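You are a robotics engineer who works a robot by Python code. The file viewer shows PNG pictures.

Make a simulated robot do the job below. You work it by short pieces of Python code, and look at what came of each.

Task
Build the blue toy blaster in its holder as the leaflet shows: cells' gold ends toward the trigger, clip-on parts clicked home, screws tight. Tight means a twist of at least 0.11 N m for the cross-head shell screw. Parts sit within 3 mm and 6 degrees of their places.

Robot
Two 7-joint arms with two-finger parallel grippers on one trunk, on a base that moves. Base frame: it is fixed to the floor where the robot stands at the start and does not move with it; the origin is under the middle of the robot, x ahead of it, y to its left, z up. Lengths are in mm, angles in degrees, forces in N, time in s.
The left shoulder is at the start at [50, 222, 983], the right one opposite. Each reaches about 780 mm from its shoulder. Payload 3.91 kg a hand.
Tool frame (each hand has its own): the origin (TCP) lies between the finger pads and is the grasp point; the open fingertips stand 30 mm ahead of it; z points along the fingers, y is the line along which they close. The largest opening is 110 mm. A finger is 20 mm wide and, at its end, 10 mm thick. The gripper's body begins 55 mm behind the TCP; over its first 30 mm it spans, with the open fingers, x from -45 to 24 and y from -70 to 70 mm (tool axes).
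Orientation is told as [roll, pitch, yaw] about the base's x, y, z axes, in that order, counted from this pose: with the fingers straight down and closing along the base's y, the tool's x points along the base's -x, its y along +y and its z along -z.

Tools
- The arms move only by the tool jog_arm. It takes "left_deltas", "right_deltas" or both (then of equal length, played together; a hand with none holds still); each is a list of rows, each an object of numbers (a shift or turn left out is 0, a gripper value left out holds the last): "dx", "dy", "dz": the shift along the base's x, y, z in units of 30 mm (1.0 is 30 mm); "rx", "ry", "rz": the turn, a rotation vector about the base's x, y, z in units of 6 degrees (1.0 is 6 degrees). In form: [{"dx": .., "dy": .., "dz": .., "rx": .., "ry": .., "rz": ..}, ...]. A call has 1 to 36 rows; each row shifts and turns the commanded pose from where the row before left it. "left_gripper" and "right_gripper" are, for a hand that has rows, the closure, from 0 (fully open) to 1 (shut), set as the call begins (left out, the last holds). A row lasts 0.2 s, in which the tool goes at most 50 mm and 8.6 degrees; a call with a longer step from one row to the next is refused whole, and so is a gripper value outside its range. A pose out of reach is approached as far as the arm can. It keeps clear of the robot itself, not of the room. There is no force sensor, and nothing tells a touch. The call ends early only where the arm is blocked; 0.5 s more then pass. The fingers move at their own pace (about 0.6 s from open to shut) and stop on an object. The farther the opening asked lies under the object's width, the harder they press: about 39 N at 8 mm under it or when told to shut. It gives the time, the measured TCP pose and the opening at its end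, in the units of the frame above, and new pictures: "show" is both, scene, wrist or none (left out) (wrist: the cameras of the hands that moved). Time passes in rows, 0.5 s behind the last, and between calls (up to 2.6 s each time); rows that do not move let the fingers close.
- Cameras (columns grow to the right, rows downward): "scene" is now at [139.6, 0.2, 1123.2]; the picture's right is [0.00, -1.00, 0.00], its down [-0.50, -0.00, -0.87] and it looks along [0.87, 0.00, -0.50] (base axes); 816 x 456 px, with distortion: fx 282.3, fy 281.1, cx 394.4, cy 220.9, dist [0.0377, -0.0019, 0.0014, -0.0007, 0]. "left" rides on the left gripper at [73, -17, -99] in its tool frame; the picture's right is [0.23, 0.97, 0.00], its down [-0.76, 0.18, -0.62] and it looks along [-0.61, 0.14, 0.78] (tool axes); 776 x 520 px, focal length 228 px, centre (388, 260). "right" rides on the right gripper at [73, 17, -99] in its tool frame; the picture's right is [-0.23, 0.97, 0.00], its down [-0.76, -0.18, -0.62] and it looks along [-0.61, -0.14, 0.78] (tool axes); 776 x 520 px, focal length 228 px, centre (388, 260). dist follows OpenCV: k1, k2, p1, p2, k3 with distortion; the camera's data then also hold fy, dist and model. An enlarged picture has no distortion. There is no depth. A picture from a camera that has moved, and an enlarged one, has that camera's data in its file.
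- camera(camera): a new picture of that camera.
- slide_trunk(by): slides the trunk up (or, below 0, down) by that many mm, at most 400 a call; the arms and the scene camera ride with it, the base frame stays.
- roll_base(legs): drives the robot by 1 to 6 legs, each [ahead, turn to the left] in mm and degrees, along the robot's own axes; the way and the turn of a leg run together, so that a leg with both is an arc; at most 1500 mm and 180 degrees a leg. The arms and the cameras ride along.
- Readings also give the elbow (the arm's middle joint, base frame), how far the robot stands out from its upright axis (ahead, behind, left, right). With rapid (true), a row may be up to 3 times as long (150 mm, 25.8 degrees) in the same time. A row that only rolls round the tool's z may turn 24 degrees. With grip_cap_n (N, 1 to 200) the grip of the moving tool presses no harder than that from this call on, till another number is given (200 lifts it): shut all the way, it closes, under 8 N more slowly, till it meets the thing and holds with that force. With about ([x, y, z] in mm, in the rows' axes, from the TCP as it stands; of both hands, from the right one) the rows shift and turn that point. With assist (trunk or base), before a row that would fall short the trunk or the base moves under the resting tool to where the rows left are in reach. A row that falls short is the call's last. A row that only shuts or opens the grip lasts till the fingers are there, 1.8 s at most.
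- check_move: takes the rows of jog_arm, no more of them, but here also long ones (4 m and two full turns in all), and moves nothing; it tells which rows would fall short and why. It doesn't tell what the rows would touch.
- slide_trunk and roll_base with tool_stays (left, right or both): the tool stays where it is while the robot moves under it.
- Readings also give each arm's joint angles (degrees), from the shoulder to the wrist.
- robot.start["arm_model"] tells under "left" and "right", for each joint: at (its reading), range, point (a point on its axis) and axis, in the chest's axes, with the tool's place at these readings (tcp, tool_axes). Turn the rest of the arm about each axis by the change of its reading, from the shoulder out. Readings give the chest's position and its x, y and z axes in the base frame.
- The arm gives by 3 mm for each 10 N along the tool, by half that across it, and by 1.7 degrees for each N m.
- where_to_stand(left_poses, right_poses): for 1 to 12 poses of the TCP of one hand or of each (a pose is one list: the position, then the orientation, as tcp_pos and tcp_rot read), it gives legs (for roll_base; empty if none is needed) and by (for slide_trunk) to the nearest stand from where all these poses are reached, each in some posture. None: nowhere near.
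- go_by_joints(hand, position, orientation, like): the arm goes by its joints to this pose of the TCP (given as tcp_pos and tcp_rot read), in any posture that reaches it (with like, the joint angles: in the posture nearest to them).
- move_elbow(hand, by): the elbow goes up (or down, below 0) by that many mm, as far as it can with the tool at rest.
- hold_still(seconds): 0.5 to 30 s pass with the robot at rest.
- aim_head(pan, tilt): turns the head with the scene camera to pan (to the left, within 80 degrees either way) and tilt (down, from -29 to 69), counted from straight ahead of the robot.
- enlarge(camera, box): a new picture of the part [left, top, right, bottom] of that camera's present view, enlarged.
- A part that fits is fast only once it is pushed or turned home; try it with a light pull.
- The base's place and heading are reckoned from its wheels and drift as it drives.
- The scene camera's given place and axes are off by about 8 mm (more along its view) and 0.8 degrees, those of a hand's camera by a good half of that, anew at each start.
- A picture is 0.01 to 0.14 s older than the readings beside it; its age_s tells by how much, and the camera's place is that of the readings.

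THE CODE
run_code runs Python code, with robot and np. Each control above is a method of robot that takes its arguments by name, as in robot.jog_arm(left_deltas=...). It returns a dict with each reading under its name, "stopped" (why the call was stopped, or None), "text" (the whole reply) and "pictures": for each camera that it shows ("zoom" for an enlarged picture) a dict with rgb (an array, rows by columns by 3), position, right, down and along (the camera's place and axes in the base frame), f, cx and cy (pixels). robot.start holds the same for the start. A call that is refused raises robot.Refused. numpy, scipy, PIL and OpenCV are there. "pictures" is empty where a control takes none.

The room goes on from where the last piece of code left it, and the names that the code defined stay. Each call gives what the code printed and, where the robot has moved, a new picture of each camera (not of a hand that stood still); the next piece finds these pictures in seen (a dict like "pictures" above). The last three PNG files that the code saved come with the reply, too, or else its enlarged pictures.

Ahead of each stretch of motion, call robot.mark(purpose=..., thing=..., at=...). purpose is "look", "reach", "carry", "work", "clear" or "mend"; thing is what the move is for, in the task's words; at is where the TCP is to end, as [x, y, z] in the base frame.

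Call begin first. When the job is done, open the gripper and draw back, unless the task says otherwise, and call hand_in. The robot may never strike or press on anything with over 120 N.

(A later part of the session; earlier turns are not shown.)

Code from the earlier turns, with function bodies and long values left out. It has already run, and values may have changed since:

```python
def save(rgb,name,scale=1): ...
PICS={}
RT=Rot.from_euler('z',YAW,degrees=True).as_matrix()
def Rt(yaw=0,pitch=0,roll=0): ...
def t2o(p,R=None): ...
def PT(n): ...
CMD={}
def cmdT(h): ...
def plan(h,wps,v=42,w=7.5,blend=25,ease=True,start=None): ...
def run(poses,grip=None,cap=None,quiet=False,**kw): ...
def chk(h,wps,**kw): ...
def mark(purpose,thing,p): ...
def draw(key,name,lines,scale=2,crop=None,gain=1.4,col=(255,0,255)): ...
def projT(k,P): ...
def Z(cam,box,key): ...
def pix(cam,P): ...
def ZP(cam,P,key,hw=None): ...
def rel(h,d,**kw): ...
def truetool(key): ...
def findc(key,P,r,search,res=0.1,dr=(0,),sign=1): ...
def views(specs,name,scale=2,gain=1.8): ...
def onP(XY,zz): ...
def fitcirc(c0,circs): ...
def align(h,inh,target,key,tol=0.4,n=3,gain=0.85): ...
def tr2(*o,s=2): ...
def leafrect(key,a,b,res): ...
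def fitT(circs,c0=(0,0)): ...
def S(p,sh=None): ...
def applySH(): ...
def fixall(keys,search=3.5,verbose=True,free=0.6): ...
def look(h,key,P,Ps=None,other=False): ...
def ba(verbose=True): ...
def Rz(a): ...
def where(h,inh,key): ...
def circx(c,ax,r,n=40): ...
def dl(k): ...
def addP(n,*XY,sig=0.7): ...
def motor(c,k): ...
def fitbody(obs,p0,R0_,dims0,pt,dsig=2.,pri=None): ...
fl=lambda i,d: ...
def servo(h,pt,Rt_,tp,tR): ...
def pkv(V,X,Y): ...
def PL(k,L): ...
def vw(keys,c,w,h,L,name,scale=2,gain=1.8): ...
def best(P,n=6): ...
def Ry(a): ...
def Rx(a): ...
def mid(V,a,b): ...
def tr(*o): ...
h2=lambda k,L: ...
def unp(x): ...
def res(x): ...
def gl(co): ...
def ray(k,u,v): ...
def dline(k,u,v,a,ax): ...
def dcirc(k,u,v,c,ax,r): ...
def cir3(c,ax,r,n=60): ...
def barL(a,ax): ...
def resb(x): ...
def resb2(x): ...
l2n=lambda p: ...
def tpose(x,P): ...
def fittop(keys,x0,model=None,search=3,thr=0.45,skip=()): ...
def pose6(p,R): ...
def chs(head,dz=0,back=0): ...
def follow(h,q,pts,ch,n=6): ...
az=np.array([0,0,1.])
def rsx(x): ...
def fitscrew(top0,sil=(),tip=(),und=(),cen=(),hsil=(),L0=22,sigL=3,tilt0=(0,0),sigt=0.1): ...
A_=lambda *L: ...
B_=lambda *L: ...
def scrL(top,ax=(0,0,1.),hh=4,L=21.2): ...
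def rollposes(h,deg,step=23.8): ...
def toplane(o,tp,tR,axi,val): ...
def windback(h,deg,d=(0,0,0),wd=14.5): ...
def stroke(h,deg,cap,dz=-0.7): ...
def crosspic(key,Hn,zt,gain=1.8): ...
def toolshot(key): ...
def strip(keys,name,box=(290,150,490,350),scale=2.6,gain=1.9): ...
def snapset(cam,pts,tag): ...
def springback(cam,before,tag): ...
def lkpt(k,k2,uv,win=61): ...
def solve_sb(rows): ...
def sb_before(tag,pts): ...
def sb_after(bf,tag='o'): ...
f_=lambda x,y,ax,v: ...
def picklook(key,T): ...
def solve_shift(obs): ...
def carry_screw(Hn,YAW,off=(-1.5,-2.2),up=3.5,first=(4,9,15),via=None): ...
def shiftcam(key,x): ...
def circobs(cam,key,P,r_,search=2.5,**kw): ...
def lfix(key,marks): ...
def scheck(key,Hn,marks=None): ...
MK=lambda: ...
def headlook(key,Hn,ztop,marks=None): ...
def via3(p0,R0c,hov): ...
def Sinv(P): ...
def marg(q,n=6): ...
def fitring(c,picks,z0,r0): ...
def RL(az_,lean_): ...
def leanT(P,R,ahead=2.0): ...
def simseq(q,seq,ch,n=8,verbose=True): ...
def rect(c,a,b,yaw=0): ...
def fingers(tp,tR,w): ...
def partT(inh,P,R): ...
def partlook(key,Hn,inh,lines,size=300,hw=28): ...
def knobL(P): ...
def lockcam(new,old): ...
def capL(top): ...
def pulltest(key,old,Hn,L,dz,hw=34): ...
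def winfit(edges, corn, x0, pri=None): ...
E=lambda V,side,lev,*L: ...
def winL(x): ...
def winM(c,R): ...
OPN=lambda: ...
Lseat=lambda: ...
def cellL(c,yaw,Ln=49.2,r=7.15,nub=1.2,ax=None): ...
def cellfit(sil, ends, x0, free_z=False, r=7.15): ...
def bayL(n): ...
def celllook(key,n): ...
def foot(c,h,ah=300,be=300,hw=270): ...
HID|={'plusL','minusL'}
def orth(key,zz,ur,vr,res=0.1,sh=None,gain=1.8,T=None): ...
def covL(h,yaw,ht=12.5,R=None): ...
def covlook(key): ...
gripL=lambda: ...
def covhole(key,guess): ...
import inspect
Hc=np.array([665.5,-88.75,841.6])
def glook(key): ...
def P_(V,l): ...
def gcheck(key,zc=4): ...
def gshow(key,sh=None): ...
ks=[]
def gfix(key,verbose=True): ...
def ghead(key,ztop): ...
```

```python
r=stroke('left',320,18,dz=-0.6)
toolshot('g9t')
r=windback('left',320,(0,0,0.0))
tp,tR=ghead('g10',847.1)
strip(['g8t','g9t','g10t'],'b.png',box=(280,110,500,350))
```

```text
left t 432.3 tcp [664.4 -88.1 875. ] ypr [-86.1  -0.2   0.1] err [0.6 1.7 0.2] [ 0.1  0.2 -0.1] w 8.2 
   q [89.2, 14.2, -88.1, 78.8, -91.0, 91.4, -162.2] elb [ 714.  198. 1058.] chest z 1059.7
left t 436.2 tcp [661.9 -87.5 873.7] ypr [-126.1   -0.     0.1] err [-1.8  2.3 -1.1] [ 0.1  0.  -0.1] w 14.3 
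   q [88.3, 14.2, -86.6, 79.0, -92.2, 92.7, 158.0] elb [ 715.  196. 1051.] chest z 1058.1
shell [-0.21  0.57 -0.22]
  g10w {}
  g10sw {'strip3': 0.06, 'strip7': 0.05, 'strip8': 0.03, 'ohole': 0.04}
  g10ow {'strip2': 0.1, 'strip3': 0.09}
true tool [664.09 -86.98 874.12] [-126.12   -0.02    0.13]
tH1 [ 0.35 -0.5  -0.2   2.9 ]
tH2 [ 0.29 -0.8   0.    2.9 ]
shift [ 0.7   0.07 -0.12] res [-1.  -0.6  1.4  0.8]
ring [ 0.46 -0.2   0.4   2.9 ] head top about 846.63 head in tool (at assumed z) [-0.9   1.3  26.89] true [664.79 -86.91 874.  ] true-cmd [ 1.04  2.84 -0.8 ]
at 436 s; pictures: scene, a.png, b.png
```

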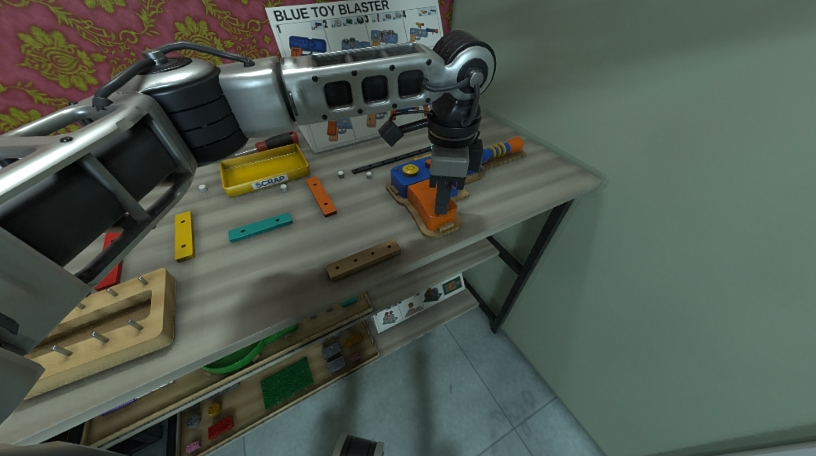

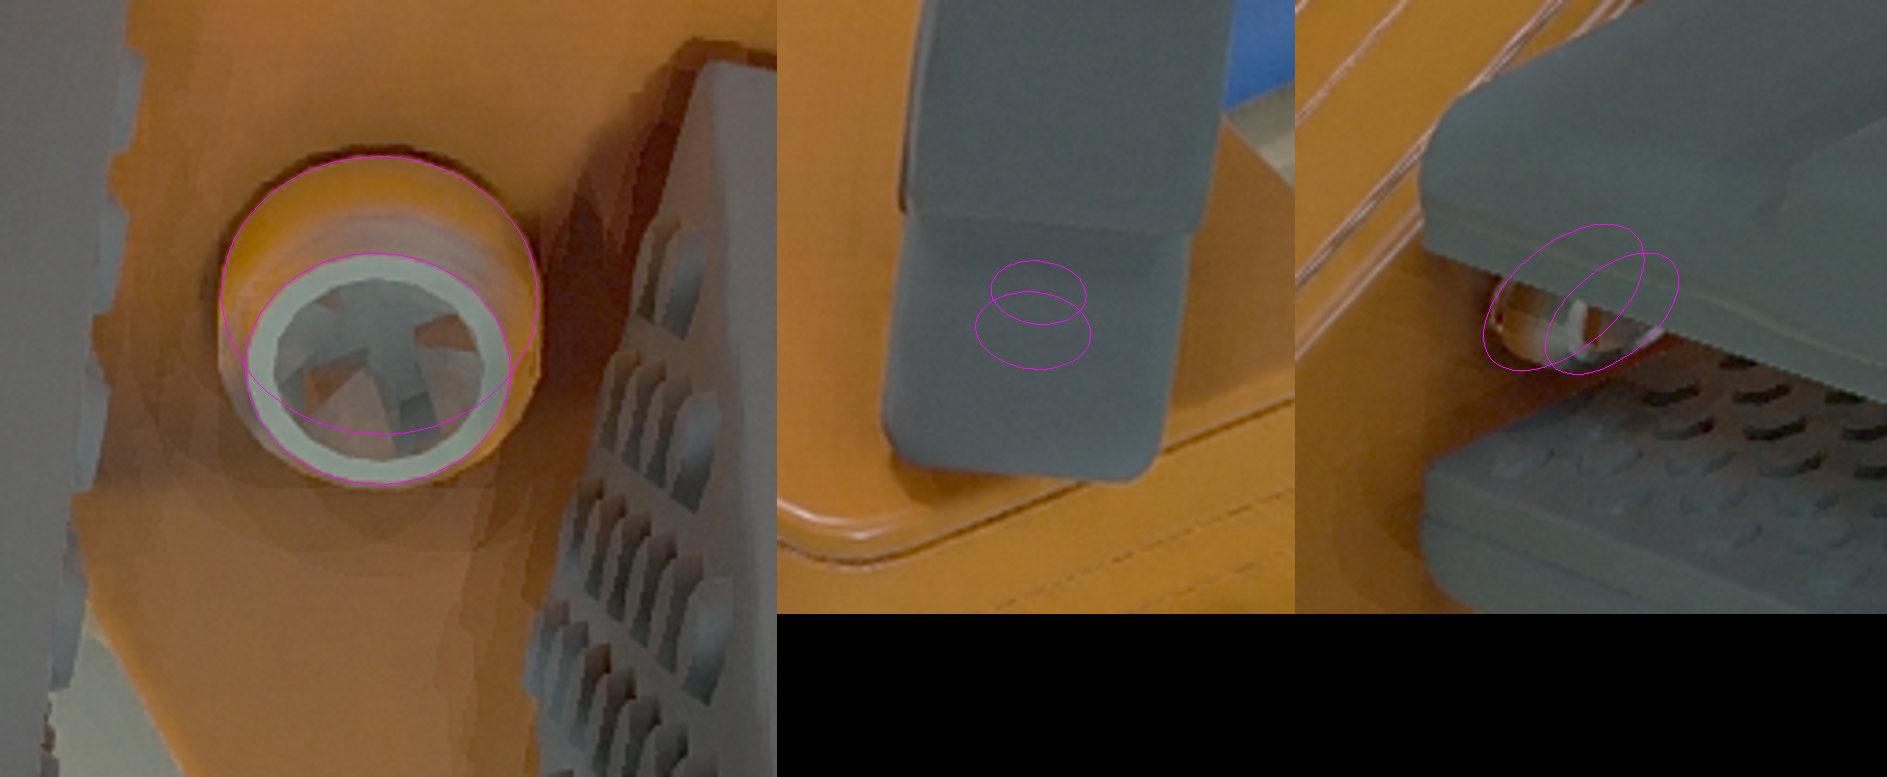

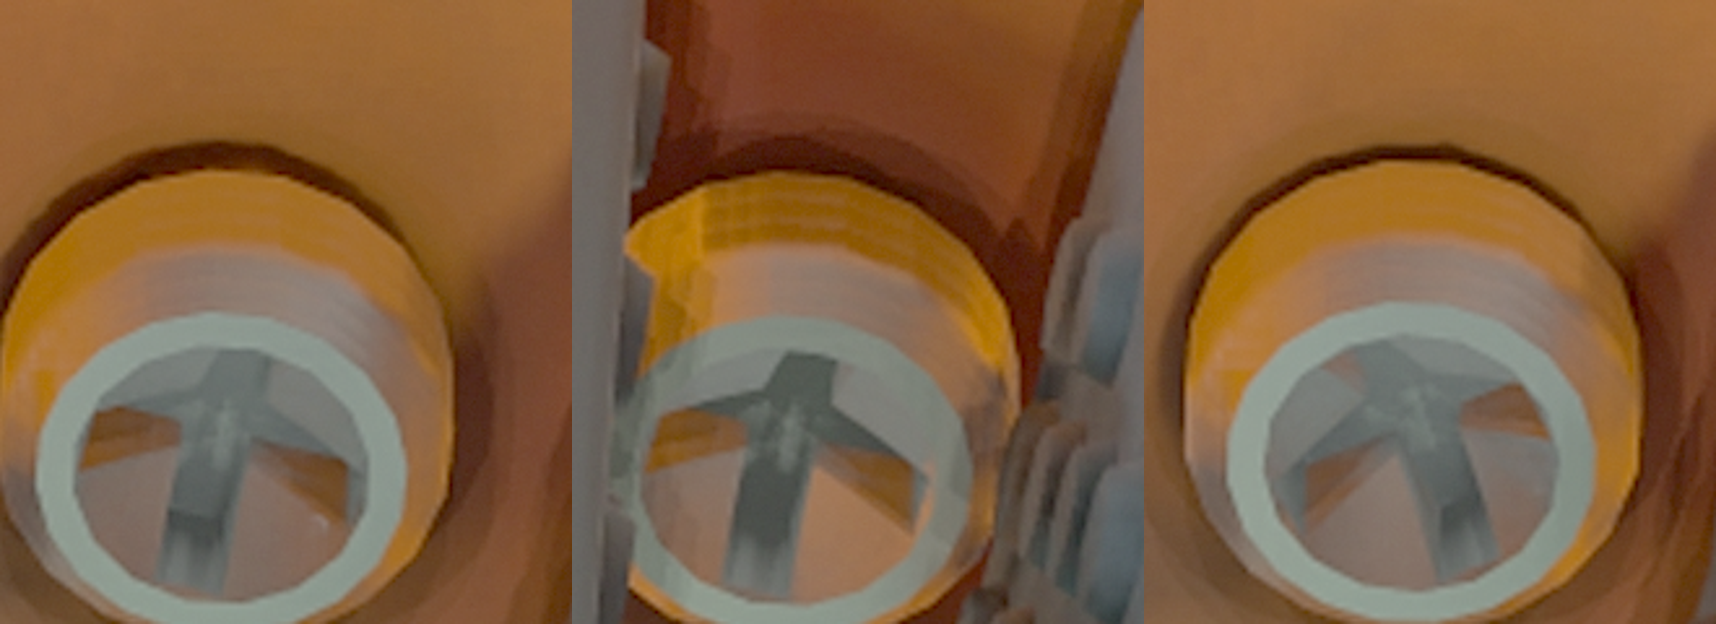

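```python
r=rel('left',[0.5,-0.4,-0.8],v=6,wait=0)
r=stroke('left',320,18,dz=-0.4)
toolshot('g11t')
r=windback('left',250,(0,0,0.0))
tp,tR=ghead('g12',846.2)
strip(['g10t','g11t','g12t'],'b.png',box=(280,110,500,350))
```

```text
left t 436.8 tcp [664.7 -90.7 872.7] ypr [-126.    -0.     0.1] err [ 0.5 -0.5 -1.3] [ 0.1  0.  -0. ] w 14.3 
   q [88.2, 13.8, -86.6, 78.3, -92.2, 92.6, 157.7] elb [ 712.  192. 1051.] chest z 1058.1
left t 440.7 tcp [664.3 -88.  872.3] ypr [-86.5   0.1  -0.2] err [ 0.   2.1 -1.3] [-0.2 -0.1 -0.5] w 8.0 
   q [89.3, 14.2, -88.3, 78.8, -91.1, 91.2, -162.5] elb [ 714.  196. 1054.] chest z 1058.1
left t 444.3 tcp [664.3 -87.5 872.2] ypr [163.8  -0.1   0. ] err [ 0.1  2.7 -1.4] [ 0.   0.1 -0.2] w 14.7 
   q [87.7, 14.2, -86.6, 78.8, -92.6, 92.3, 87.6] elb [ 717.  196. 1051.] chest z 1062.6
shell [-0.21  0.57 -0.22]
  g12w {}
  g12sw {'strip7': 0.04, 'strip8': 0.03, 'ohole': 0.06}
  g12ow {'strip2': 0.15, 'strip3': 0.14}
true tool [664.88 -88.58 872.36] [163.75  -0.15  -0.03]
ring [ 0.56 -1.3  -0.1   2.9 ] head top about 848.4 head in tool (at assumed z) [-0.51  0.42 26.16] true [664.88 -88.58 872.36] true-cmd [ 0.63  1.57 -1.24]
at 444 s; pictures: scene, left, a.png, b.png
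```

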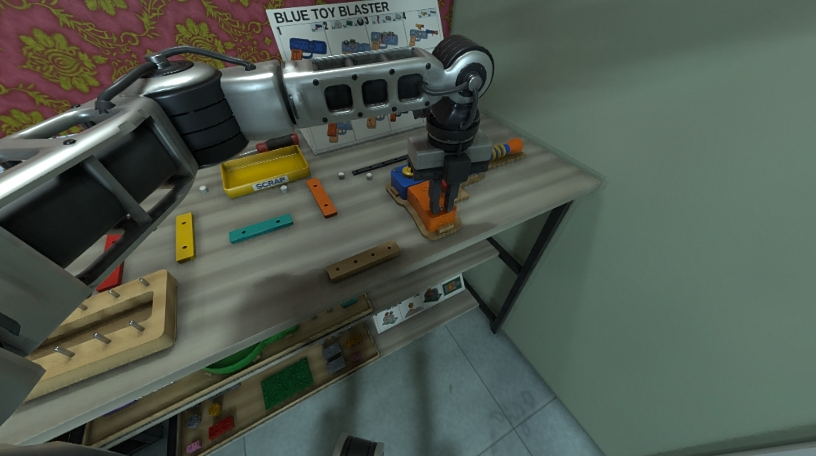

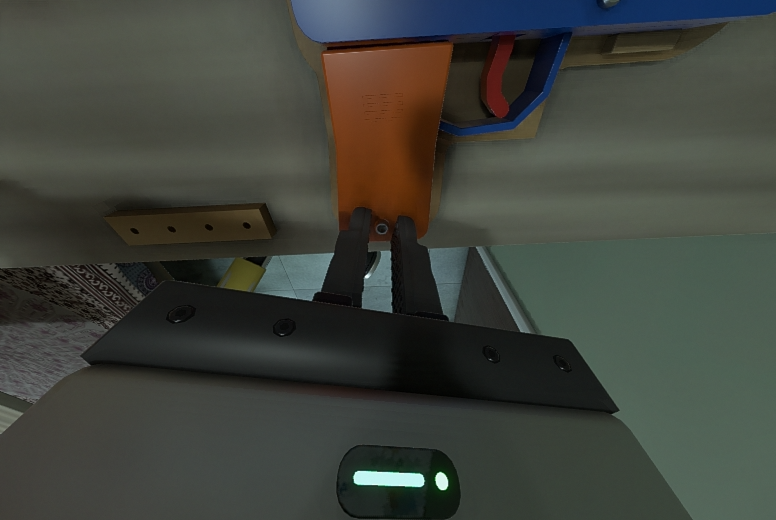

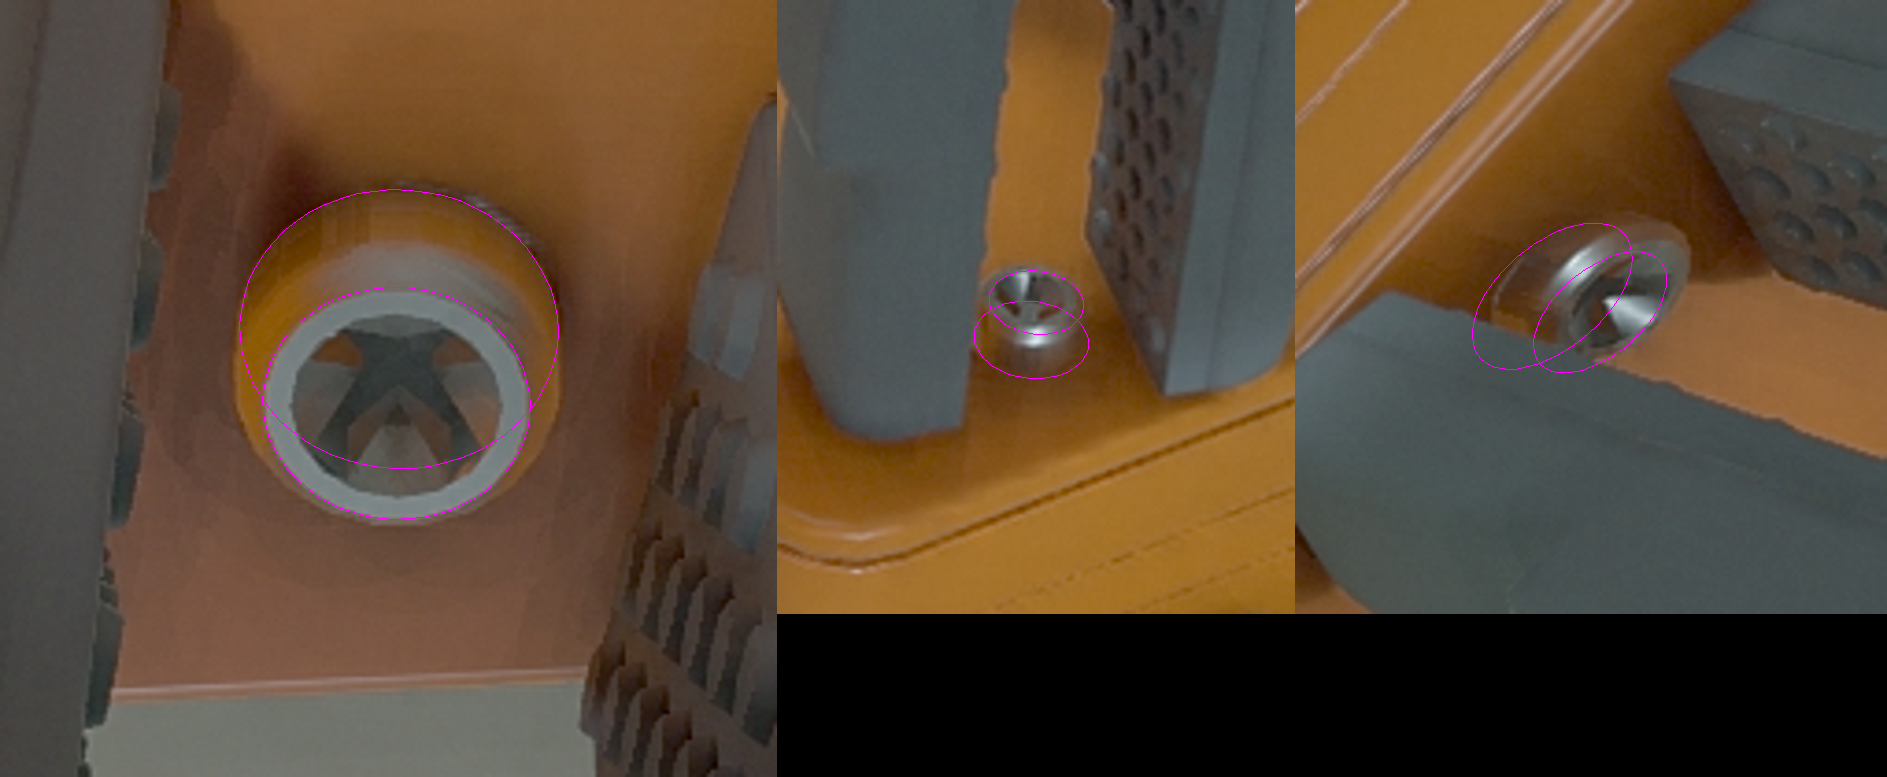

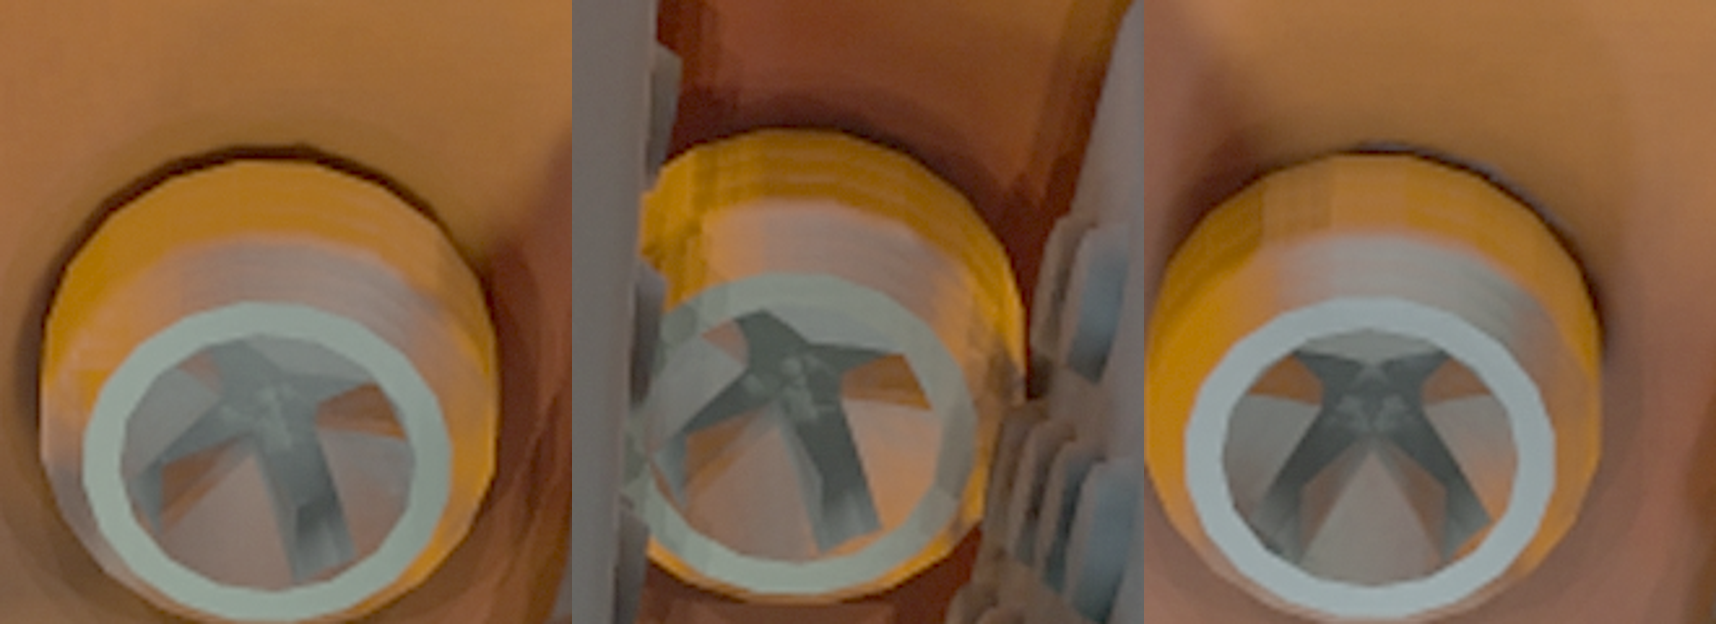

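```python
r=stroke('left',205,30,dz=0)
toolshot('g13t')
strip(['g12t','g13t'],'b.png',box=(280,110,500,350))
bx=[Hc+[x,y,z_] for x in(-16,90) for y in(-40,40) for z_ in(-20,5)]
ZP('scene',bx,'g13s'); ZP('right',bx,'g13o'); vw(['g13s','g13o'],Hc+[30,0,0],600,420,[],'a.png',scale=1.5)
```

```text
left t 447.3 tcp [664.2 -88.2 872. ] ypr [-41.3   0.3   0. ] err [-0.   1.9 -1.6] [ 0.  -0.3 -0.3] w 7.9 
   q [88.8, 14.1, -88.2, 78.7, -91.6, 91.2, -117.3] elb [ 715.  196. 1053.] chest z 1062.7
at 447 s; pictures: scene, left, b.png, a.png
```

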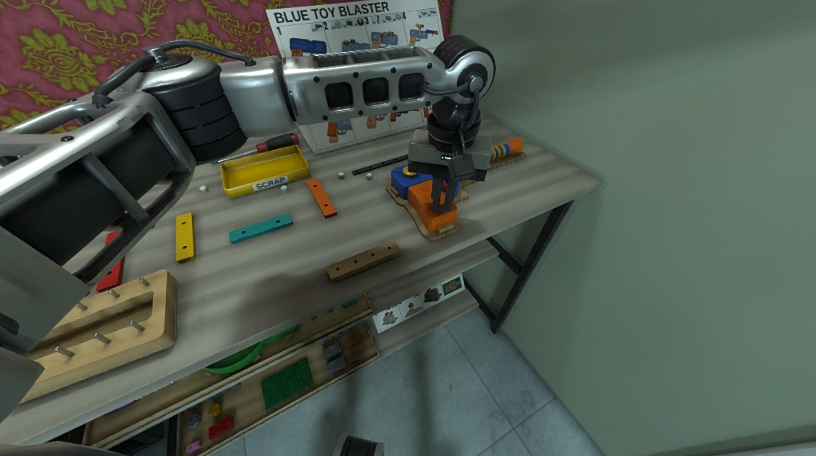

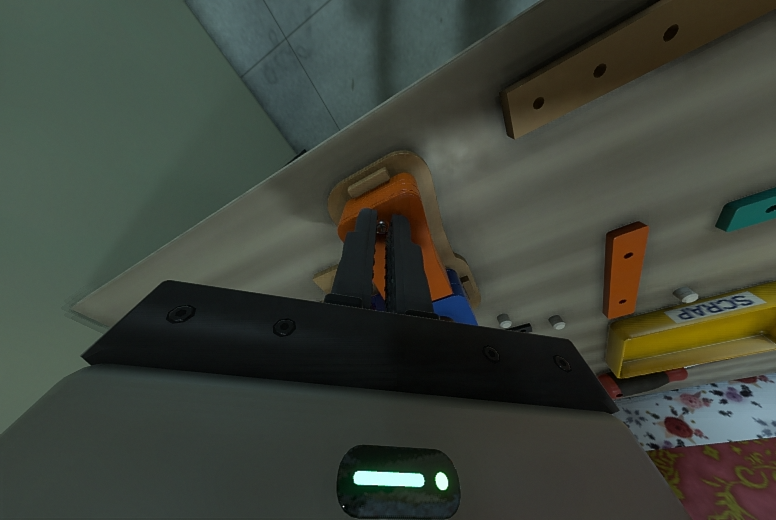

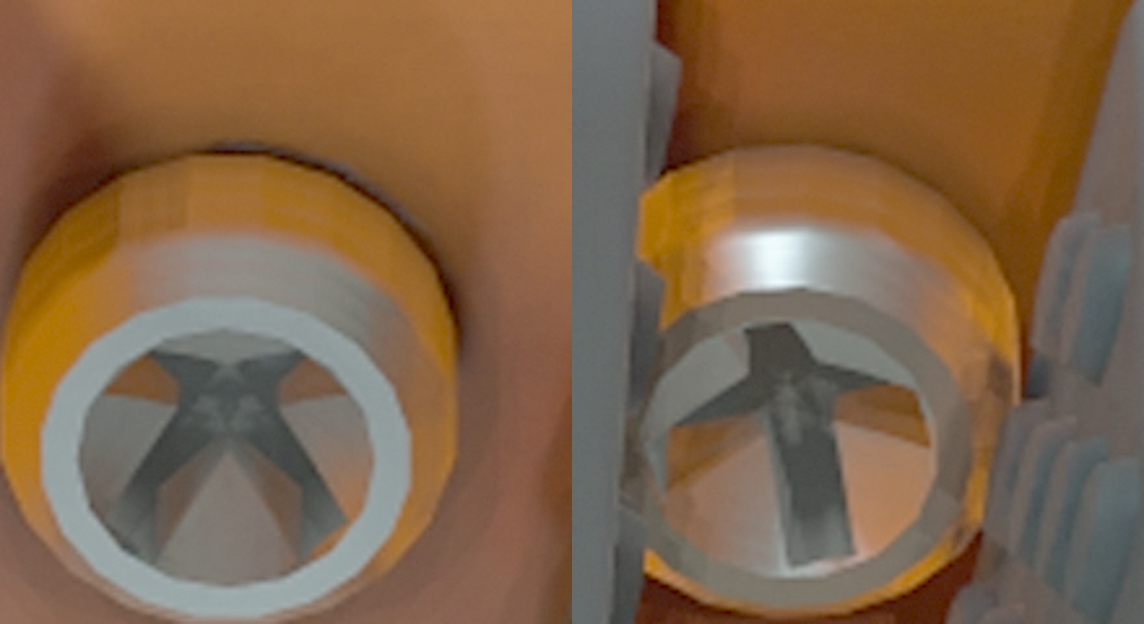

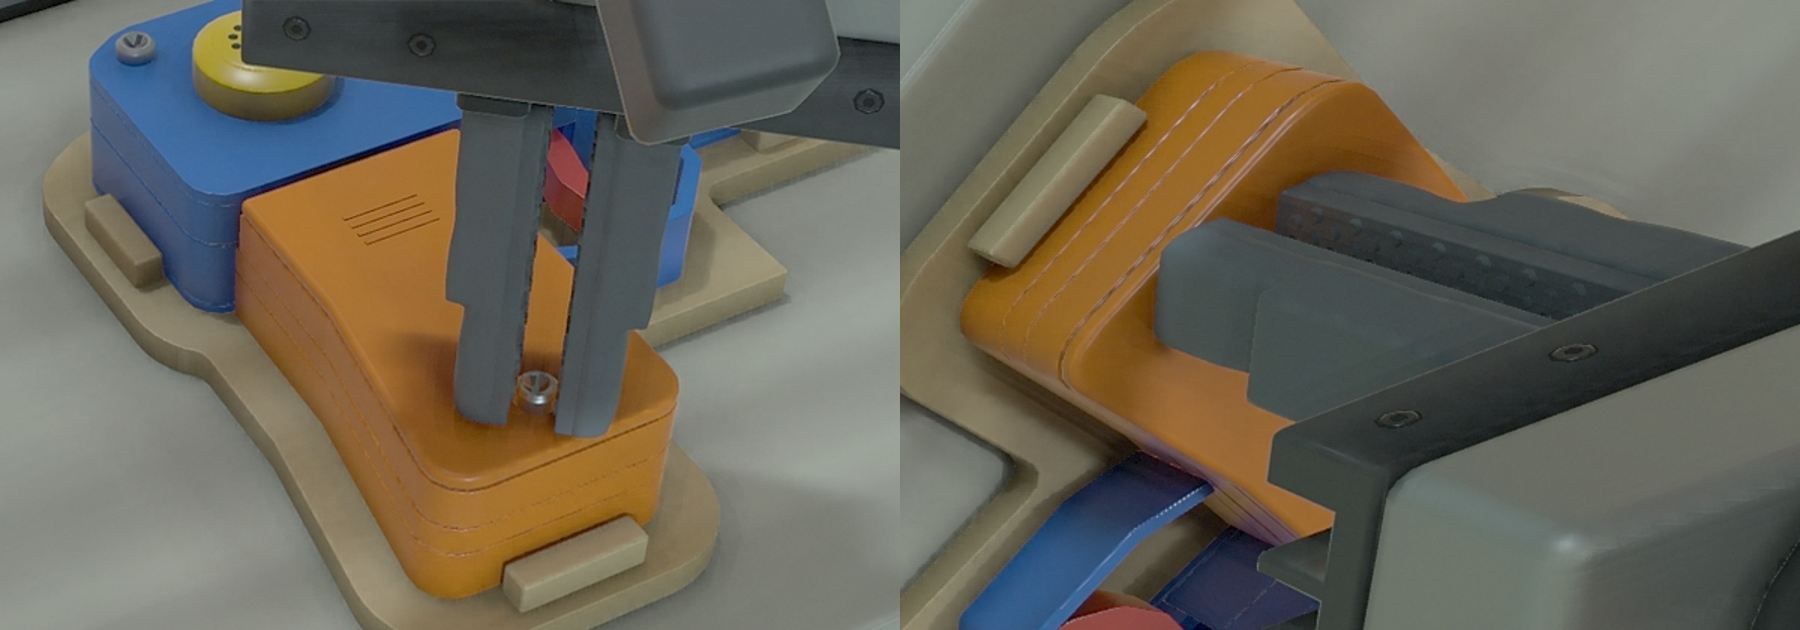

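```python
ZP('scene',[Hc+[0,0,4]],'g13s2')
r=run({'left':rollposes('left',23.5)})
toolshot('g14t'); ZP('scene',[Hc+[0,0,4]],'g14s2')
strip(['g13t','g14t'],'b.png',box=(280,110,500,350))
vw(['g13s2','g14s2'],Hc+[0,0,4],80,80,[],'a.png',scale=9)
```

```text
left t 447.9 tcp [664.2 -88.2 872.1] ypr [-64.7   0.1  -0.2] err [-0.   1.9 -1.5] [-0.2 -0.1 -0.2] w 8.2 
   q [88.9, 14.1, -88.3, 78.8, -91.5, 91.1, -140.8] elb [ 715.  196. 1053.] chest z 1062.6
at 448 s; pictures: scene, left, b.png, a.png
```

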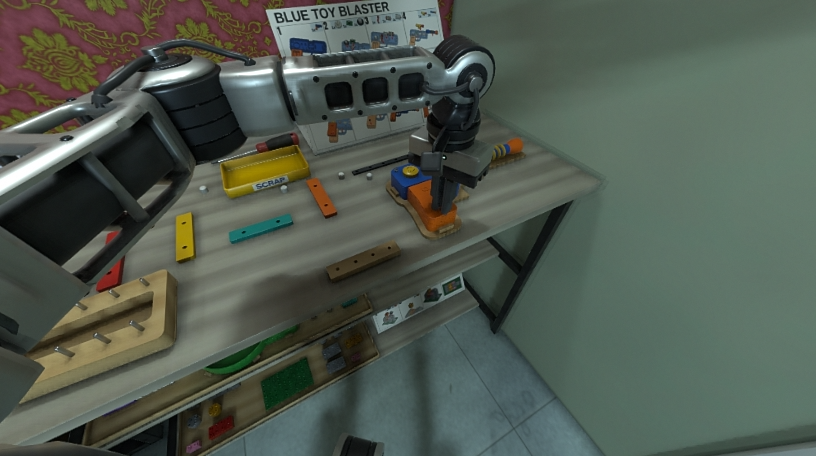

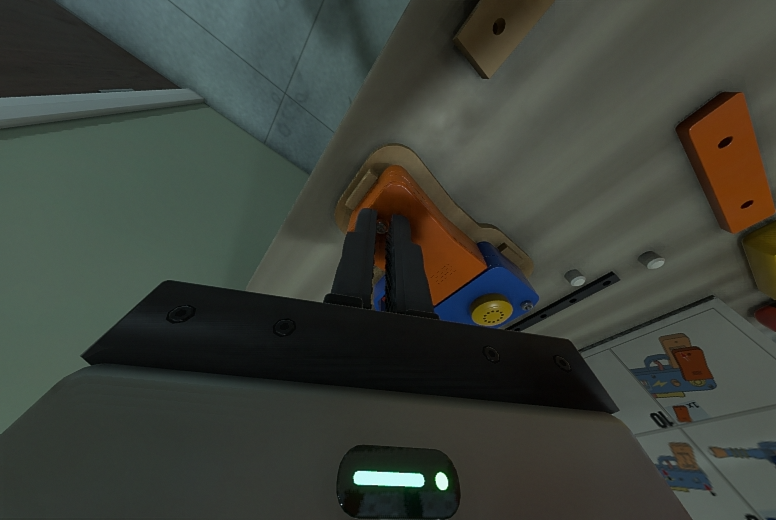

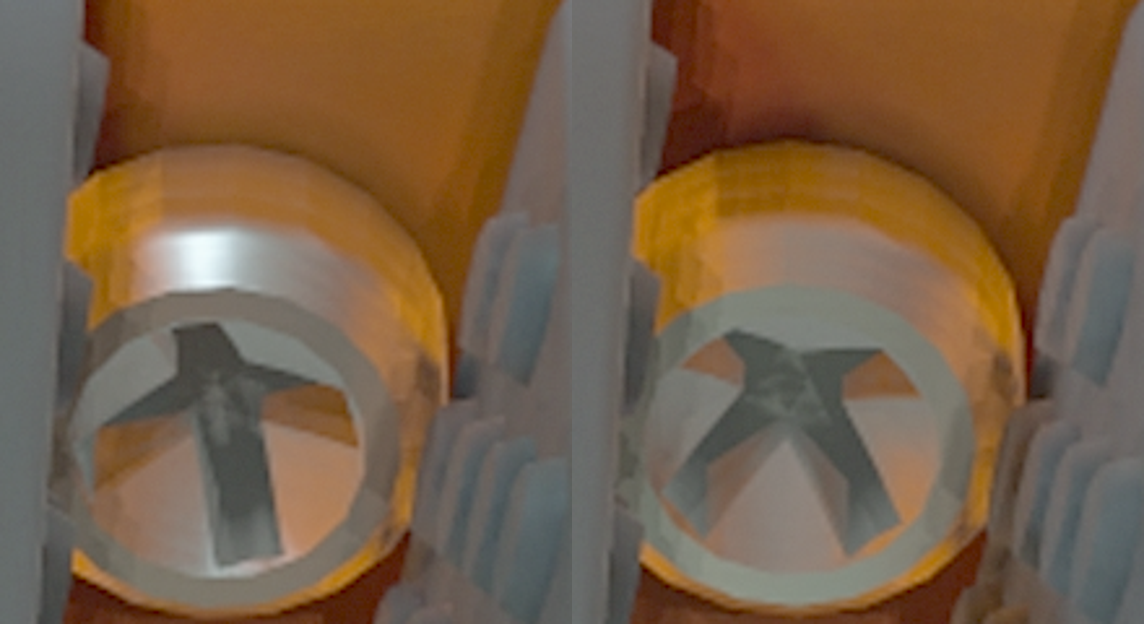

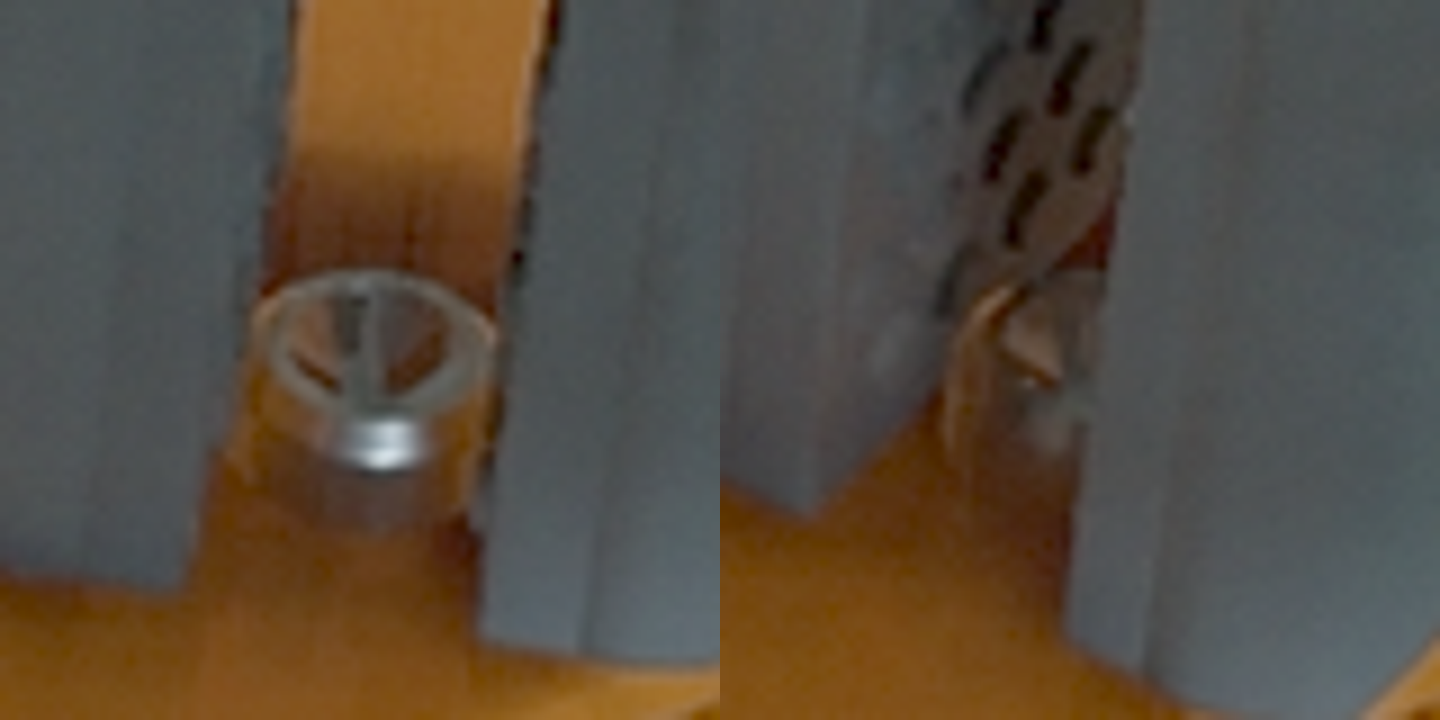

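```python
pa,Ra=cmdT('left')
end=np.array([590.,40.,1000.])
wps=[(pa+[-6,10,62],Ra),(end,Rt(-50))]
t_=chk('left',wps)['text']; assert 'short' not in t_
mark('clear','screw',end)
r=run({'left':[t2o(pa,Ra),t2o(pa+[0,0,1],Ra),t2o(pa+[0,0,8],Ra),t2o(pa+[0,0,24],Ra)]},grip={'left':22})
ps=plan('left',wps,v=42,w=7.5,blend=20)
r=run({'left':ps,'right':[CMD['right']]*len(ps)},grip={'left':110,'right':110},cap=200)
```

```text
every row is in reach
left t 449.9 tcp [663.2 -88.8 896.4] ypr [-64.7   0.1  -0.2] err [-1.   1.3 -1.2] [-0.2 -0.1 -0.2] w 21.7 
   q [91.1, 14.1, -86.9, 78.9, -89.8, 93.3, -140.6] elb [ 715.  195. 1068.] chest z 1062.6
left t 451.6 tcp [ 589.7   42.9 1000.3] ypr [-50.2   0.1  -0.3] err [-0.3  2.9  0.3] [-0.3 -0.1 -0.2] w 109.7 
   q [106.1, 31.2, -81.0, 114.3, -70.4, 99.5, -105.1] elb [ 736.  286. 1133.] chest z 1058.0
right t 451.6 tcp [ 352.4 -211.7 1104.5] ypr [-54.5  -0.1   0.2] err [ 0.8  0.1 -0.7] [ 0.1  0.1 -0. ] w 109.9 
   q [-6.4, 131.8, 34.3, 111.2, -42.5, 93.7, -126.5] elb [  67. -194. 1262.] chest z 1058.0
at 452 s; pictures: scene, right, left
```

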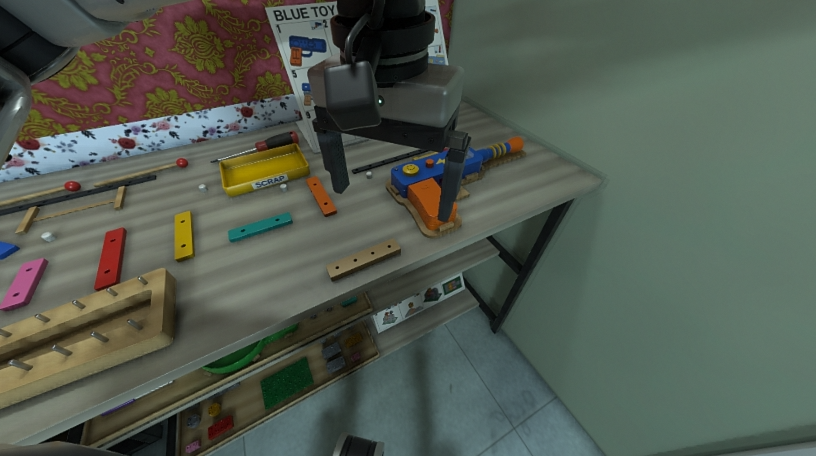

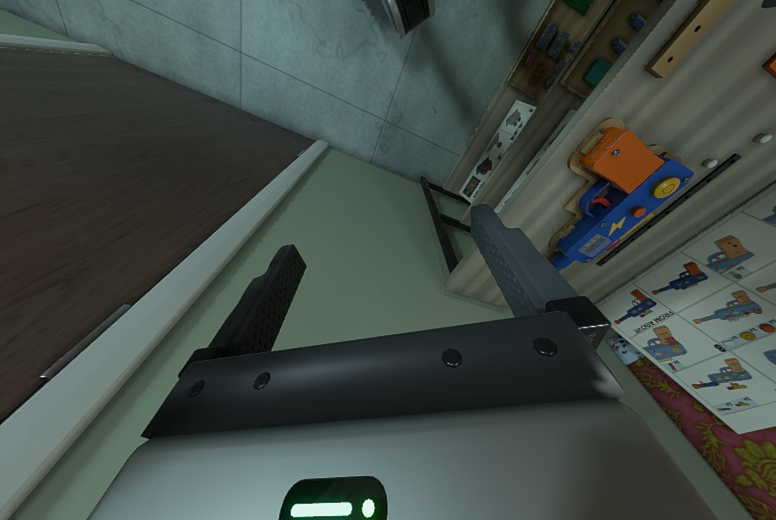

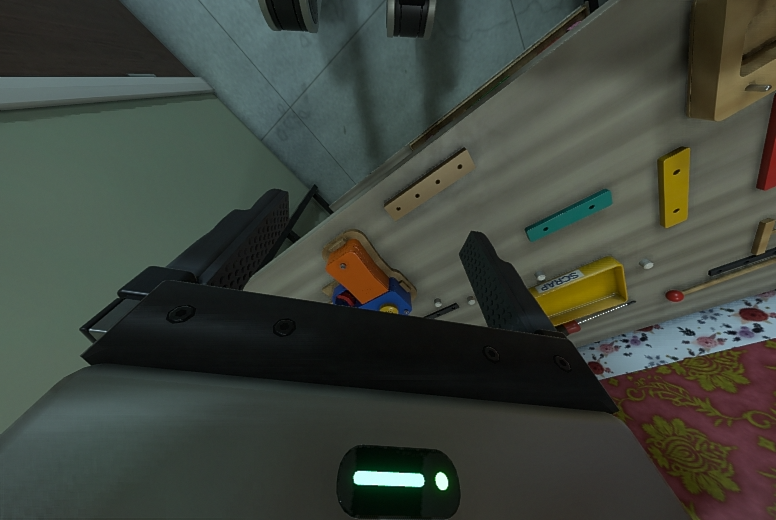

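```python
Z('scene',[380,125,535,245],'fin_s'); Z('right',[545,110,715,280],'fin_o'); Z('left',[305,220,425,320],'fin_l')
def br(k,n,s): save(np.clip(PICS[k]['rgb'].astype(float)*1.7,0,255).astype(np.uint8),n,s)
br('fin_s','a.png',2); br('fin_o','b.png',2); br('fin_l','c.png',1.7)
```

```text
at 452 s; pictures: a.png, b.png, c.png
```

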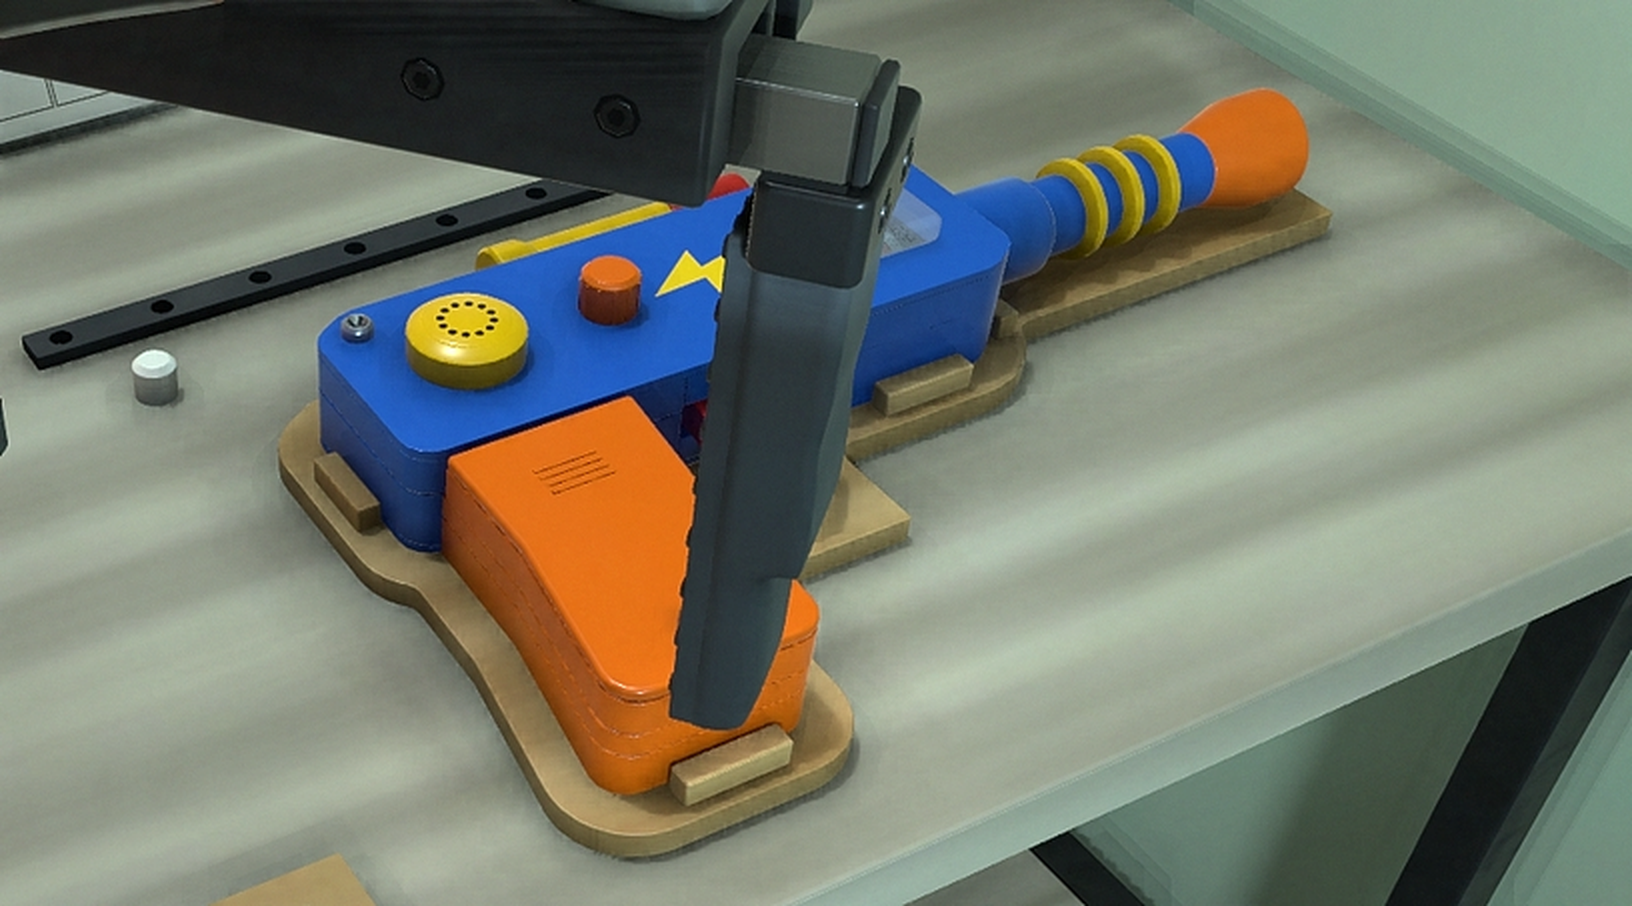

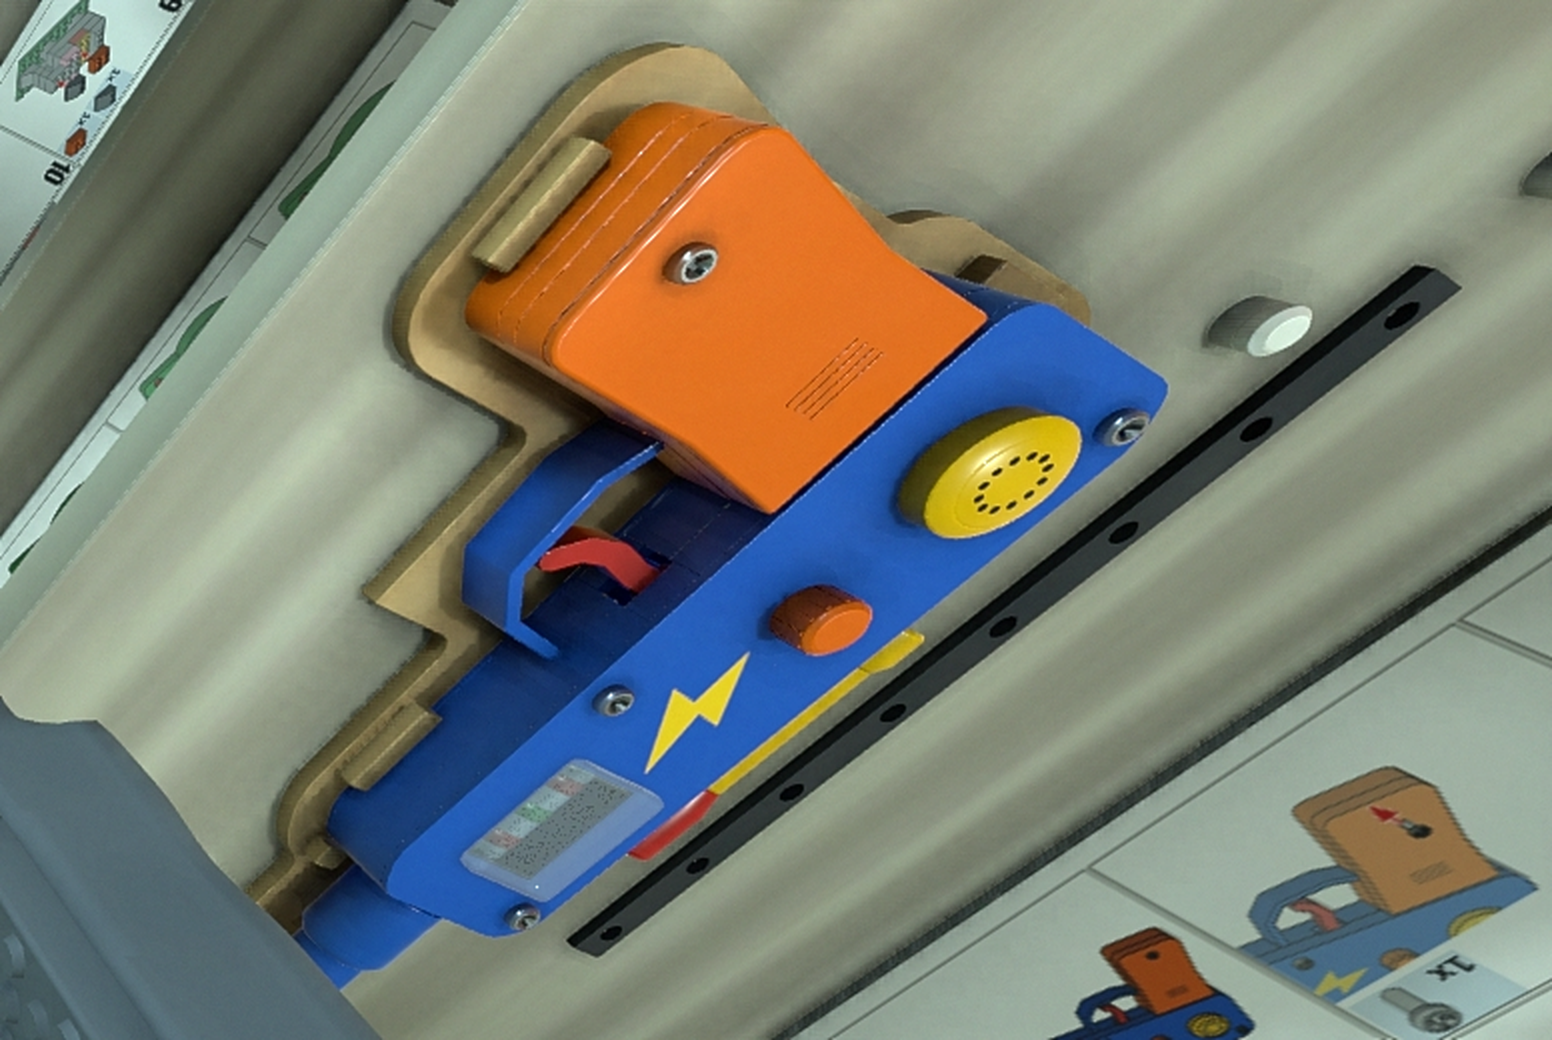

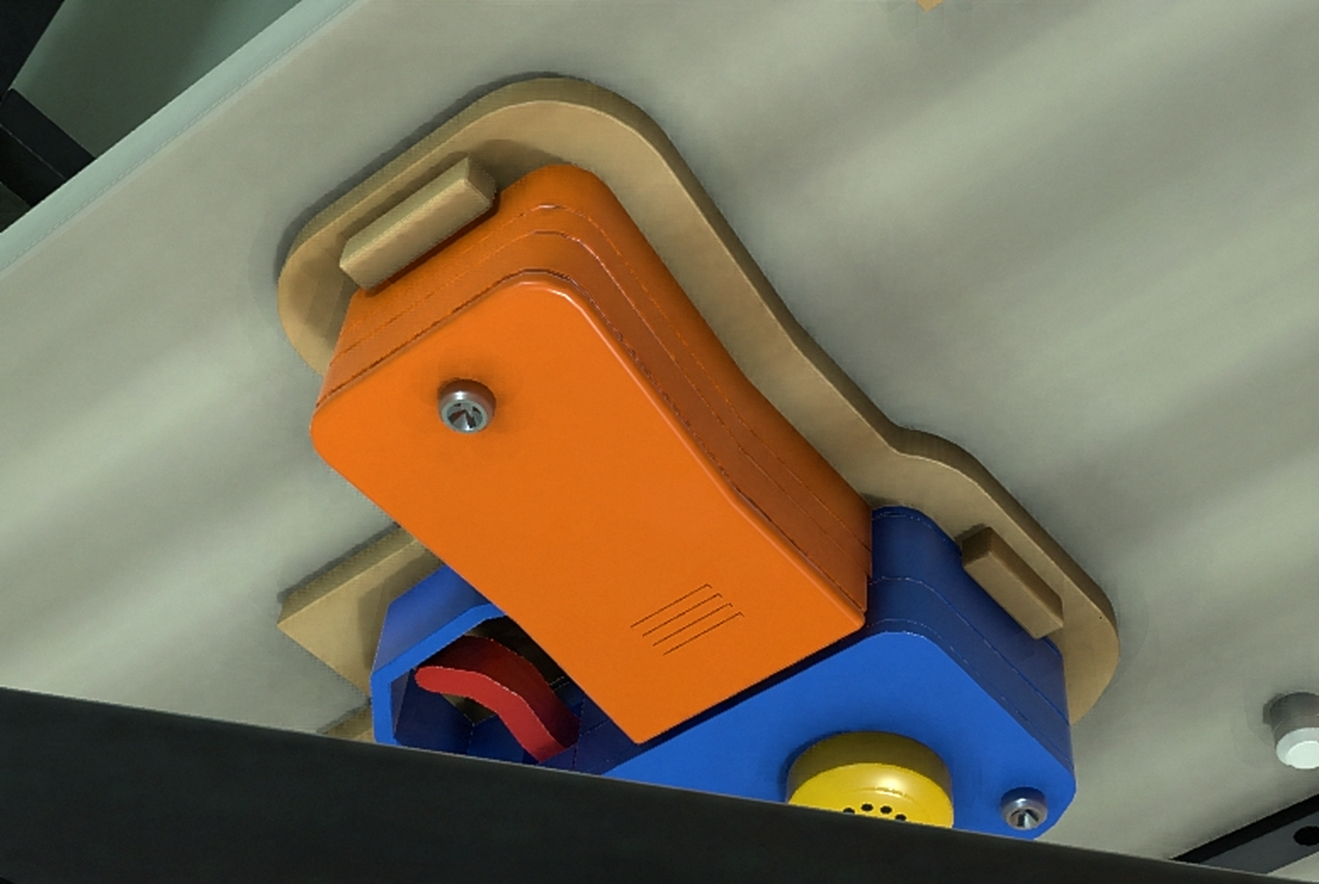

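```python
import cv2
Z('scene',[0,0,620,346],'fin_w')
def topview(k,u0=590,u1=1080,v0=-480,v1=760,s=1.3,z=803):
    us=np.arange(u1,u0,-1/s); vs=np.arange(v1,v0,-1/s)
    zc=PICS[k]; UU,VV=np.meshgrid(us,vs,indexing='ij'); P=np.stack([UU,VV,np.full_like(UU,z)],-1).reshape(-1,3)@RT.T
    c=(P-zc['p'])@zc['R']
    x=zc['f']*c[:,0]/c[:,2]+zc['cx']; y=zc['f']*c[:,1]/c[:,2]+zc['cy']
    x[c[:,2]<=0]=-1
    return cv2.remap(zc['rgb'],x.reshape(UU.shape).astype(np.float32),y.reshape(UU.shape).astype(np.float32),cv2.INTER_LINEAR)
print(PICS['fin_w'].keys(), [ (k,PICS[k]['f']) for k in ['s0','sw','sA','sB','sC']])
im=np.vstack([topview('sw'),topview('fin_w')])
save(np.clip(im.astype(float)*1.6,0,255).astype(np.uint8),'a.png',1)
```

```text
dict_keys(['position', 'right', 'down', 'along', 'f', 'cx', 'cy', 'age_s', 'rgb', 'box', 'cam', 'R0', 'p0', 'state', 'stand', 'grp', 'R', 'p', 'cmd']) [('s0', 1121.3), ('sw', 300.2), ('sA', 1063.2), ('sB', 1063.2), ('sC', 985.1)]
at 452 s; pictures: a.png
```

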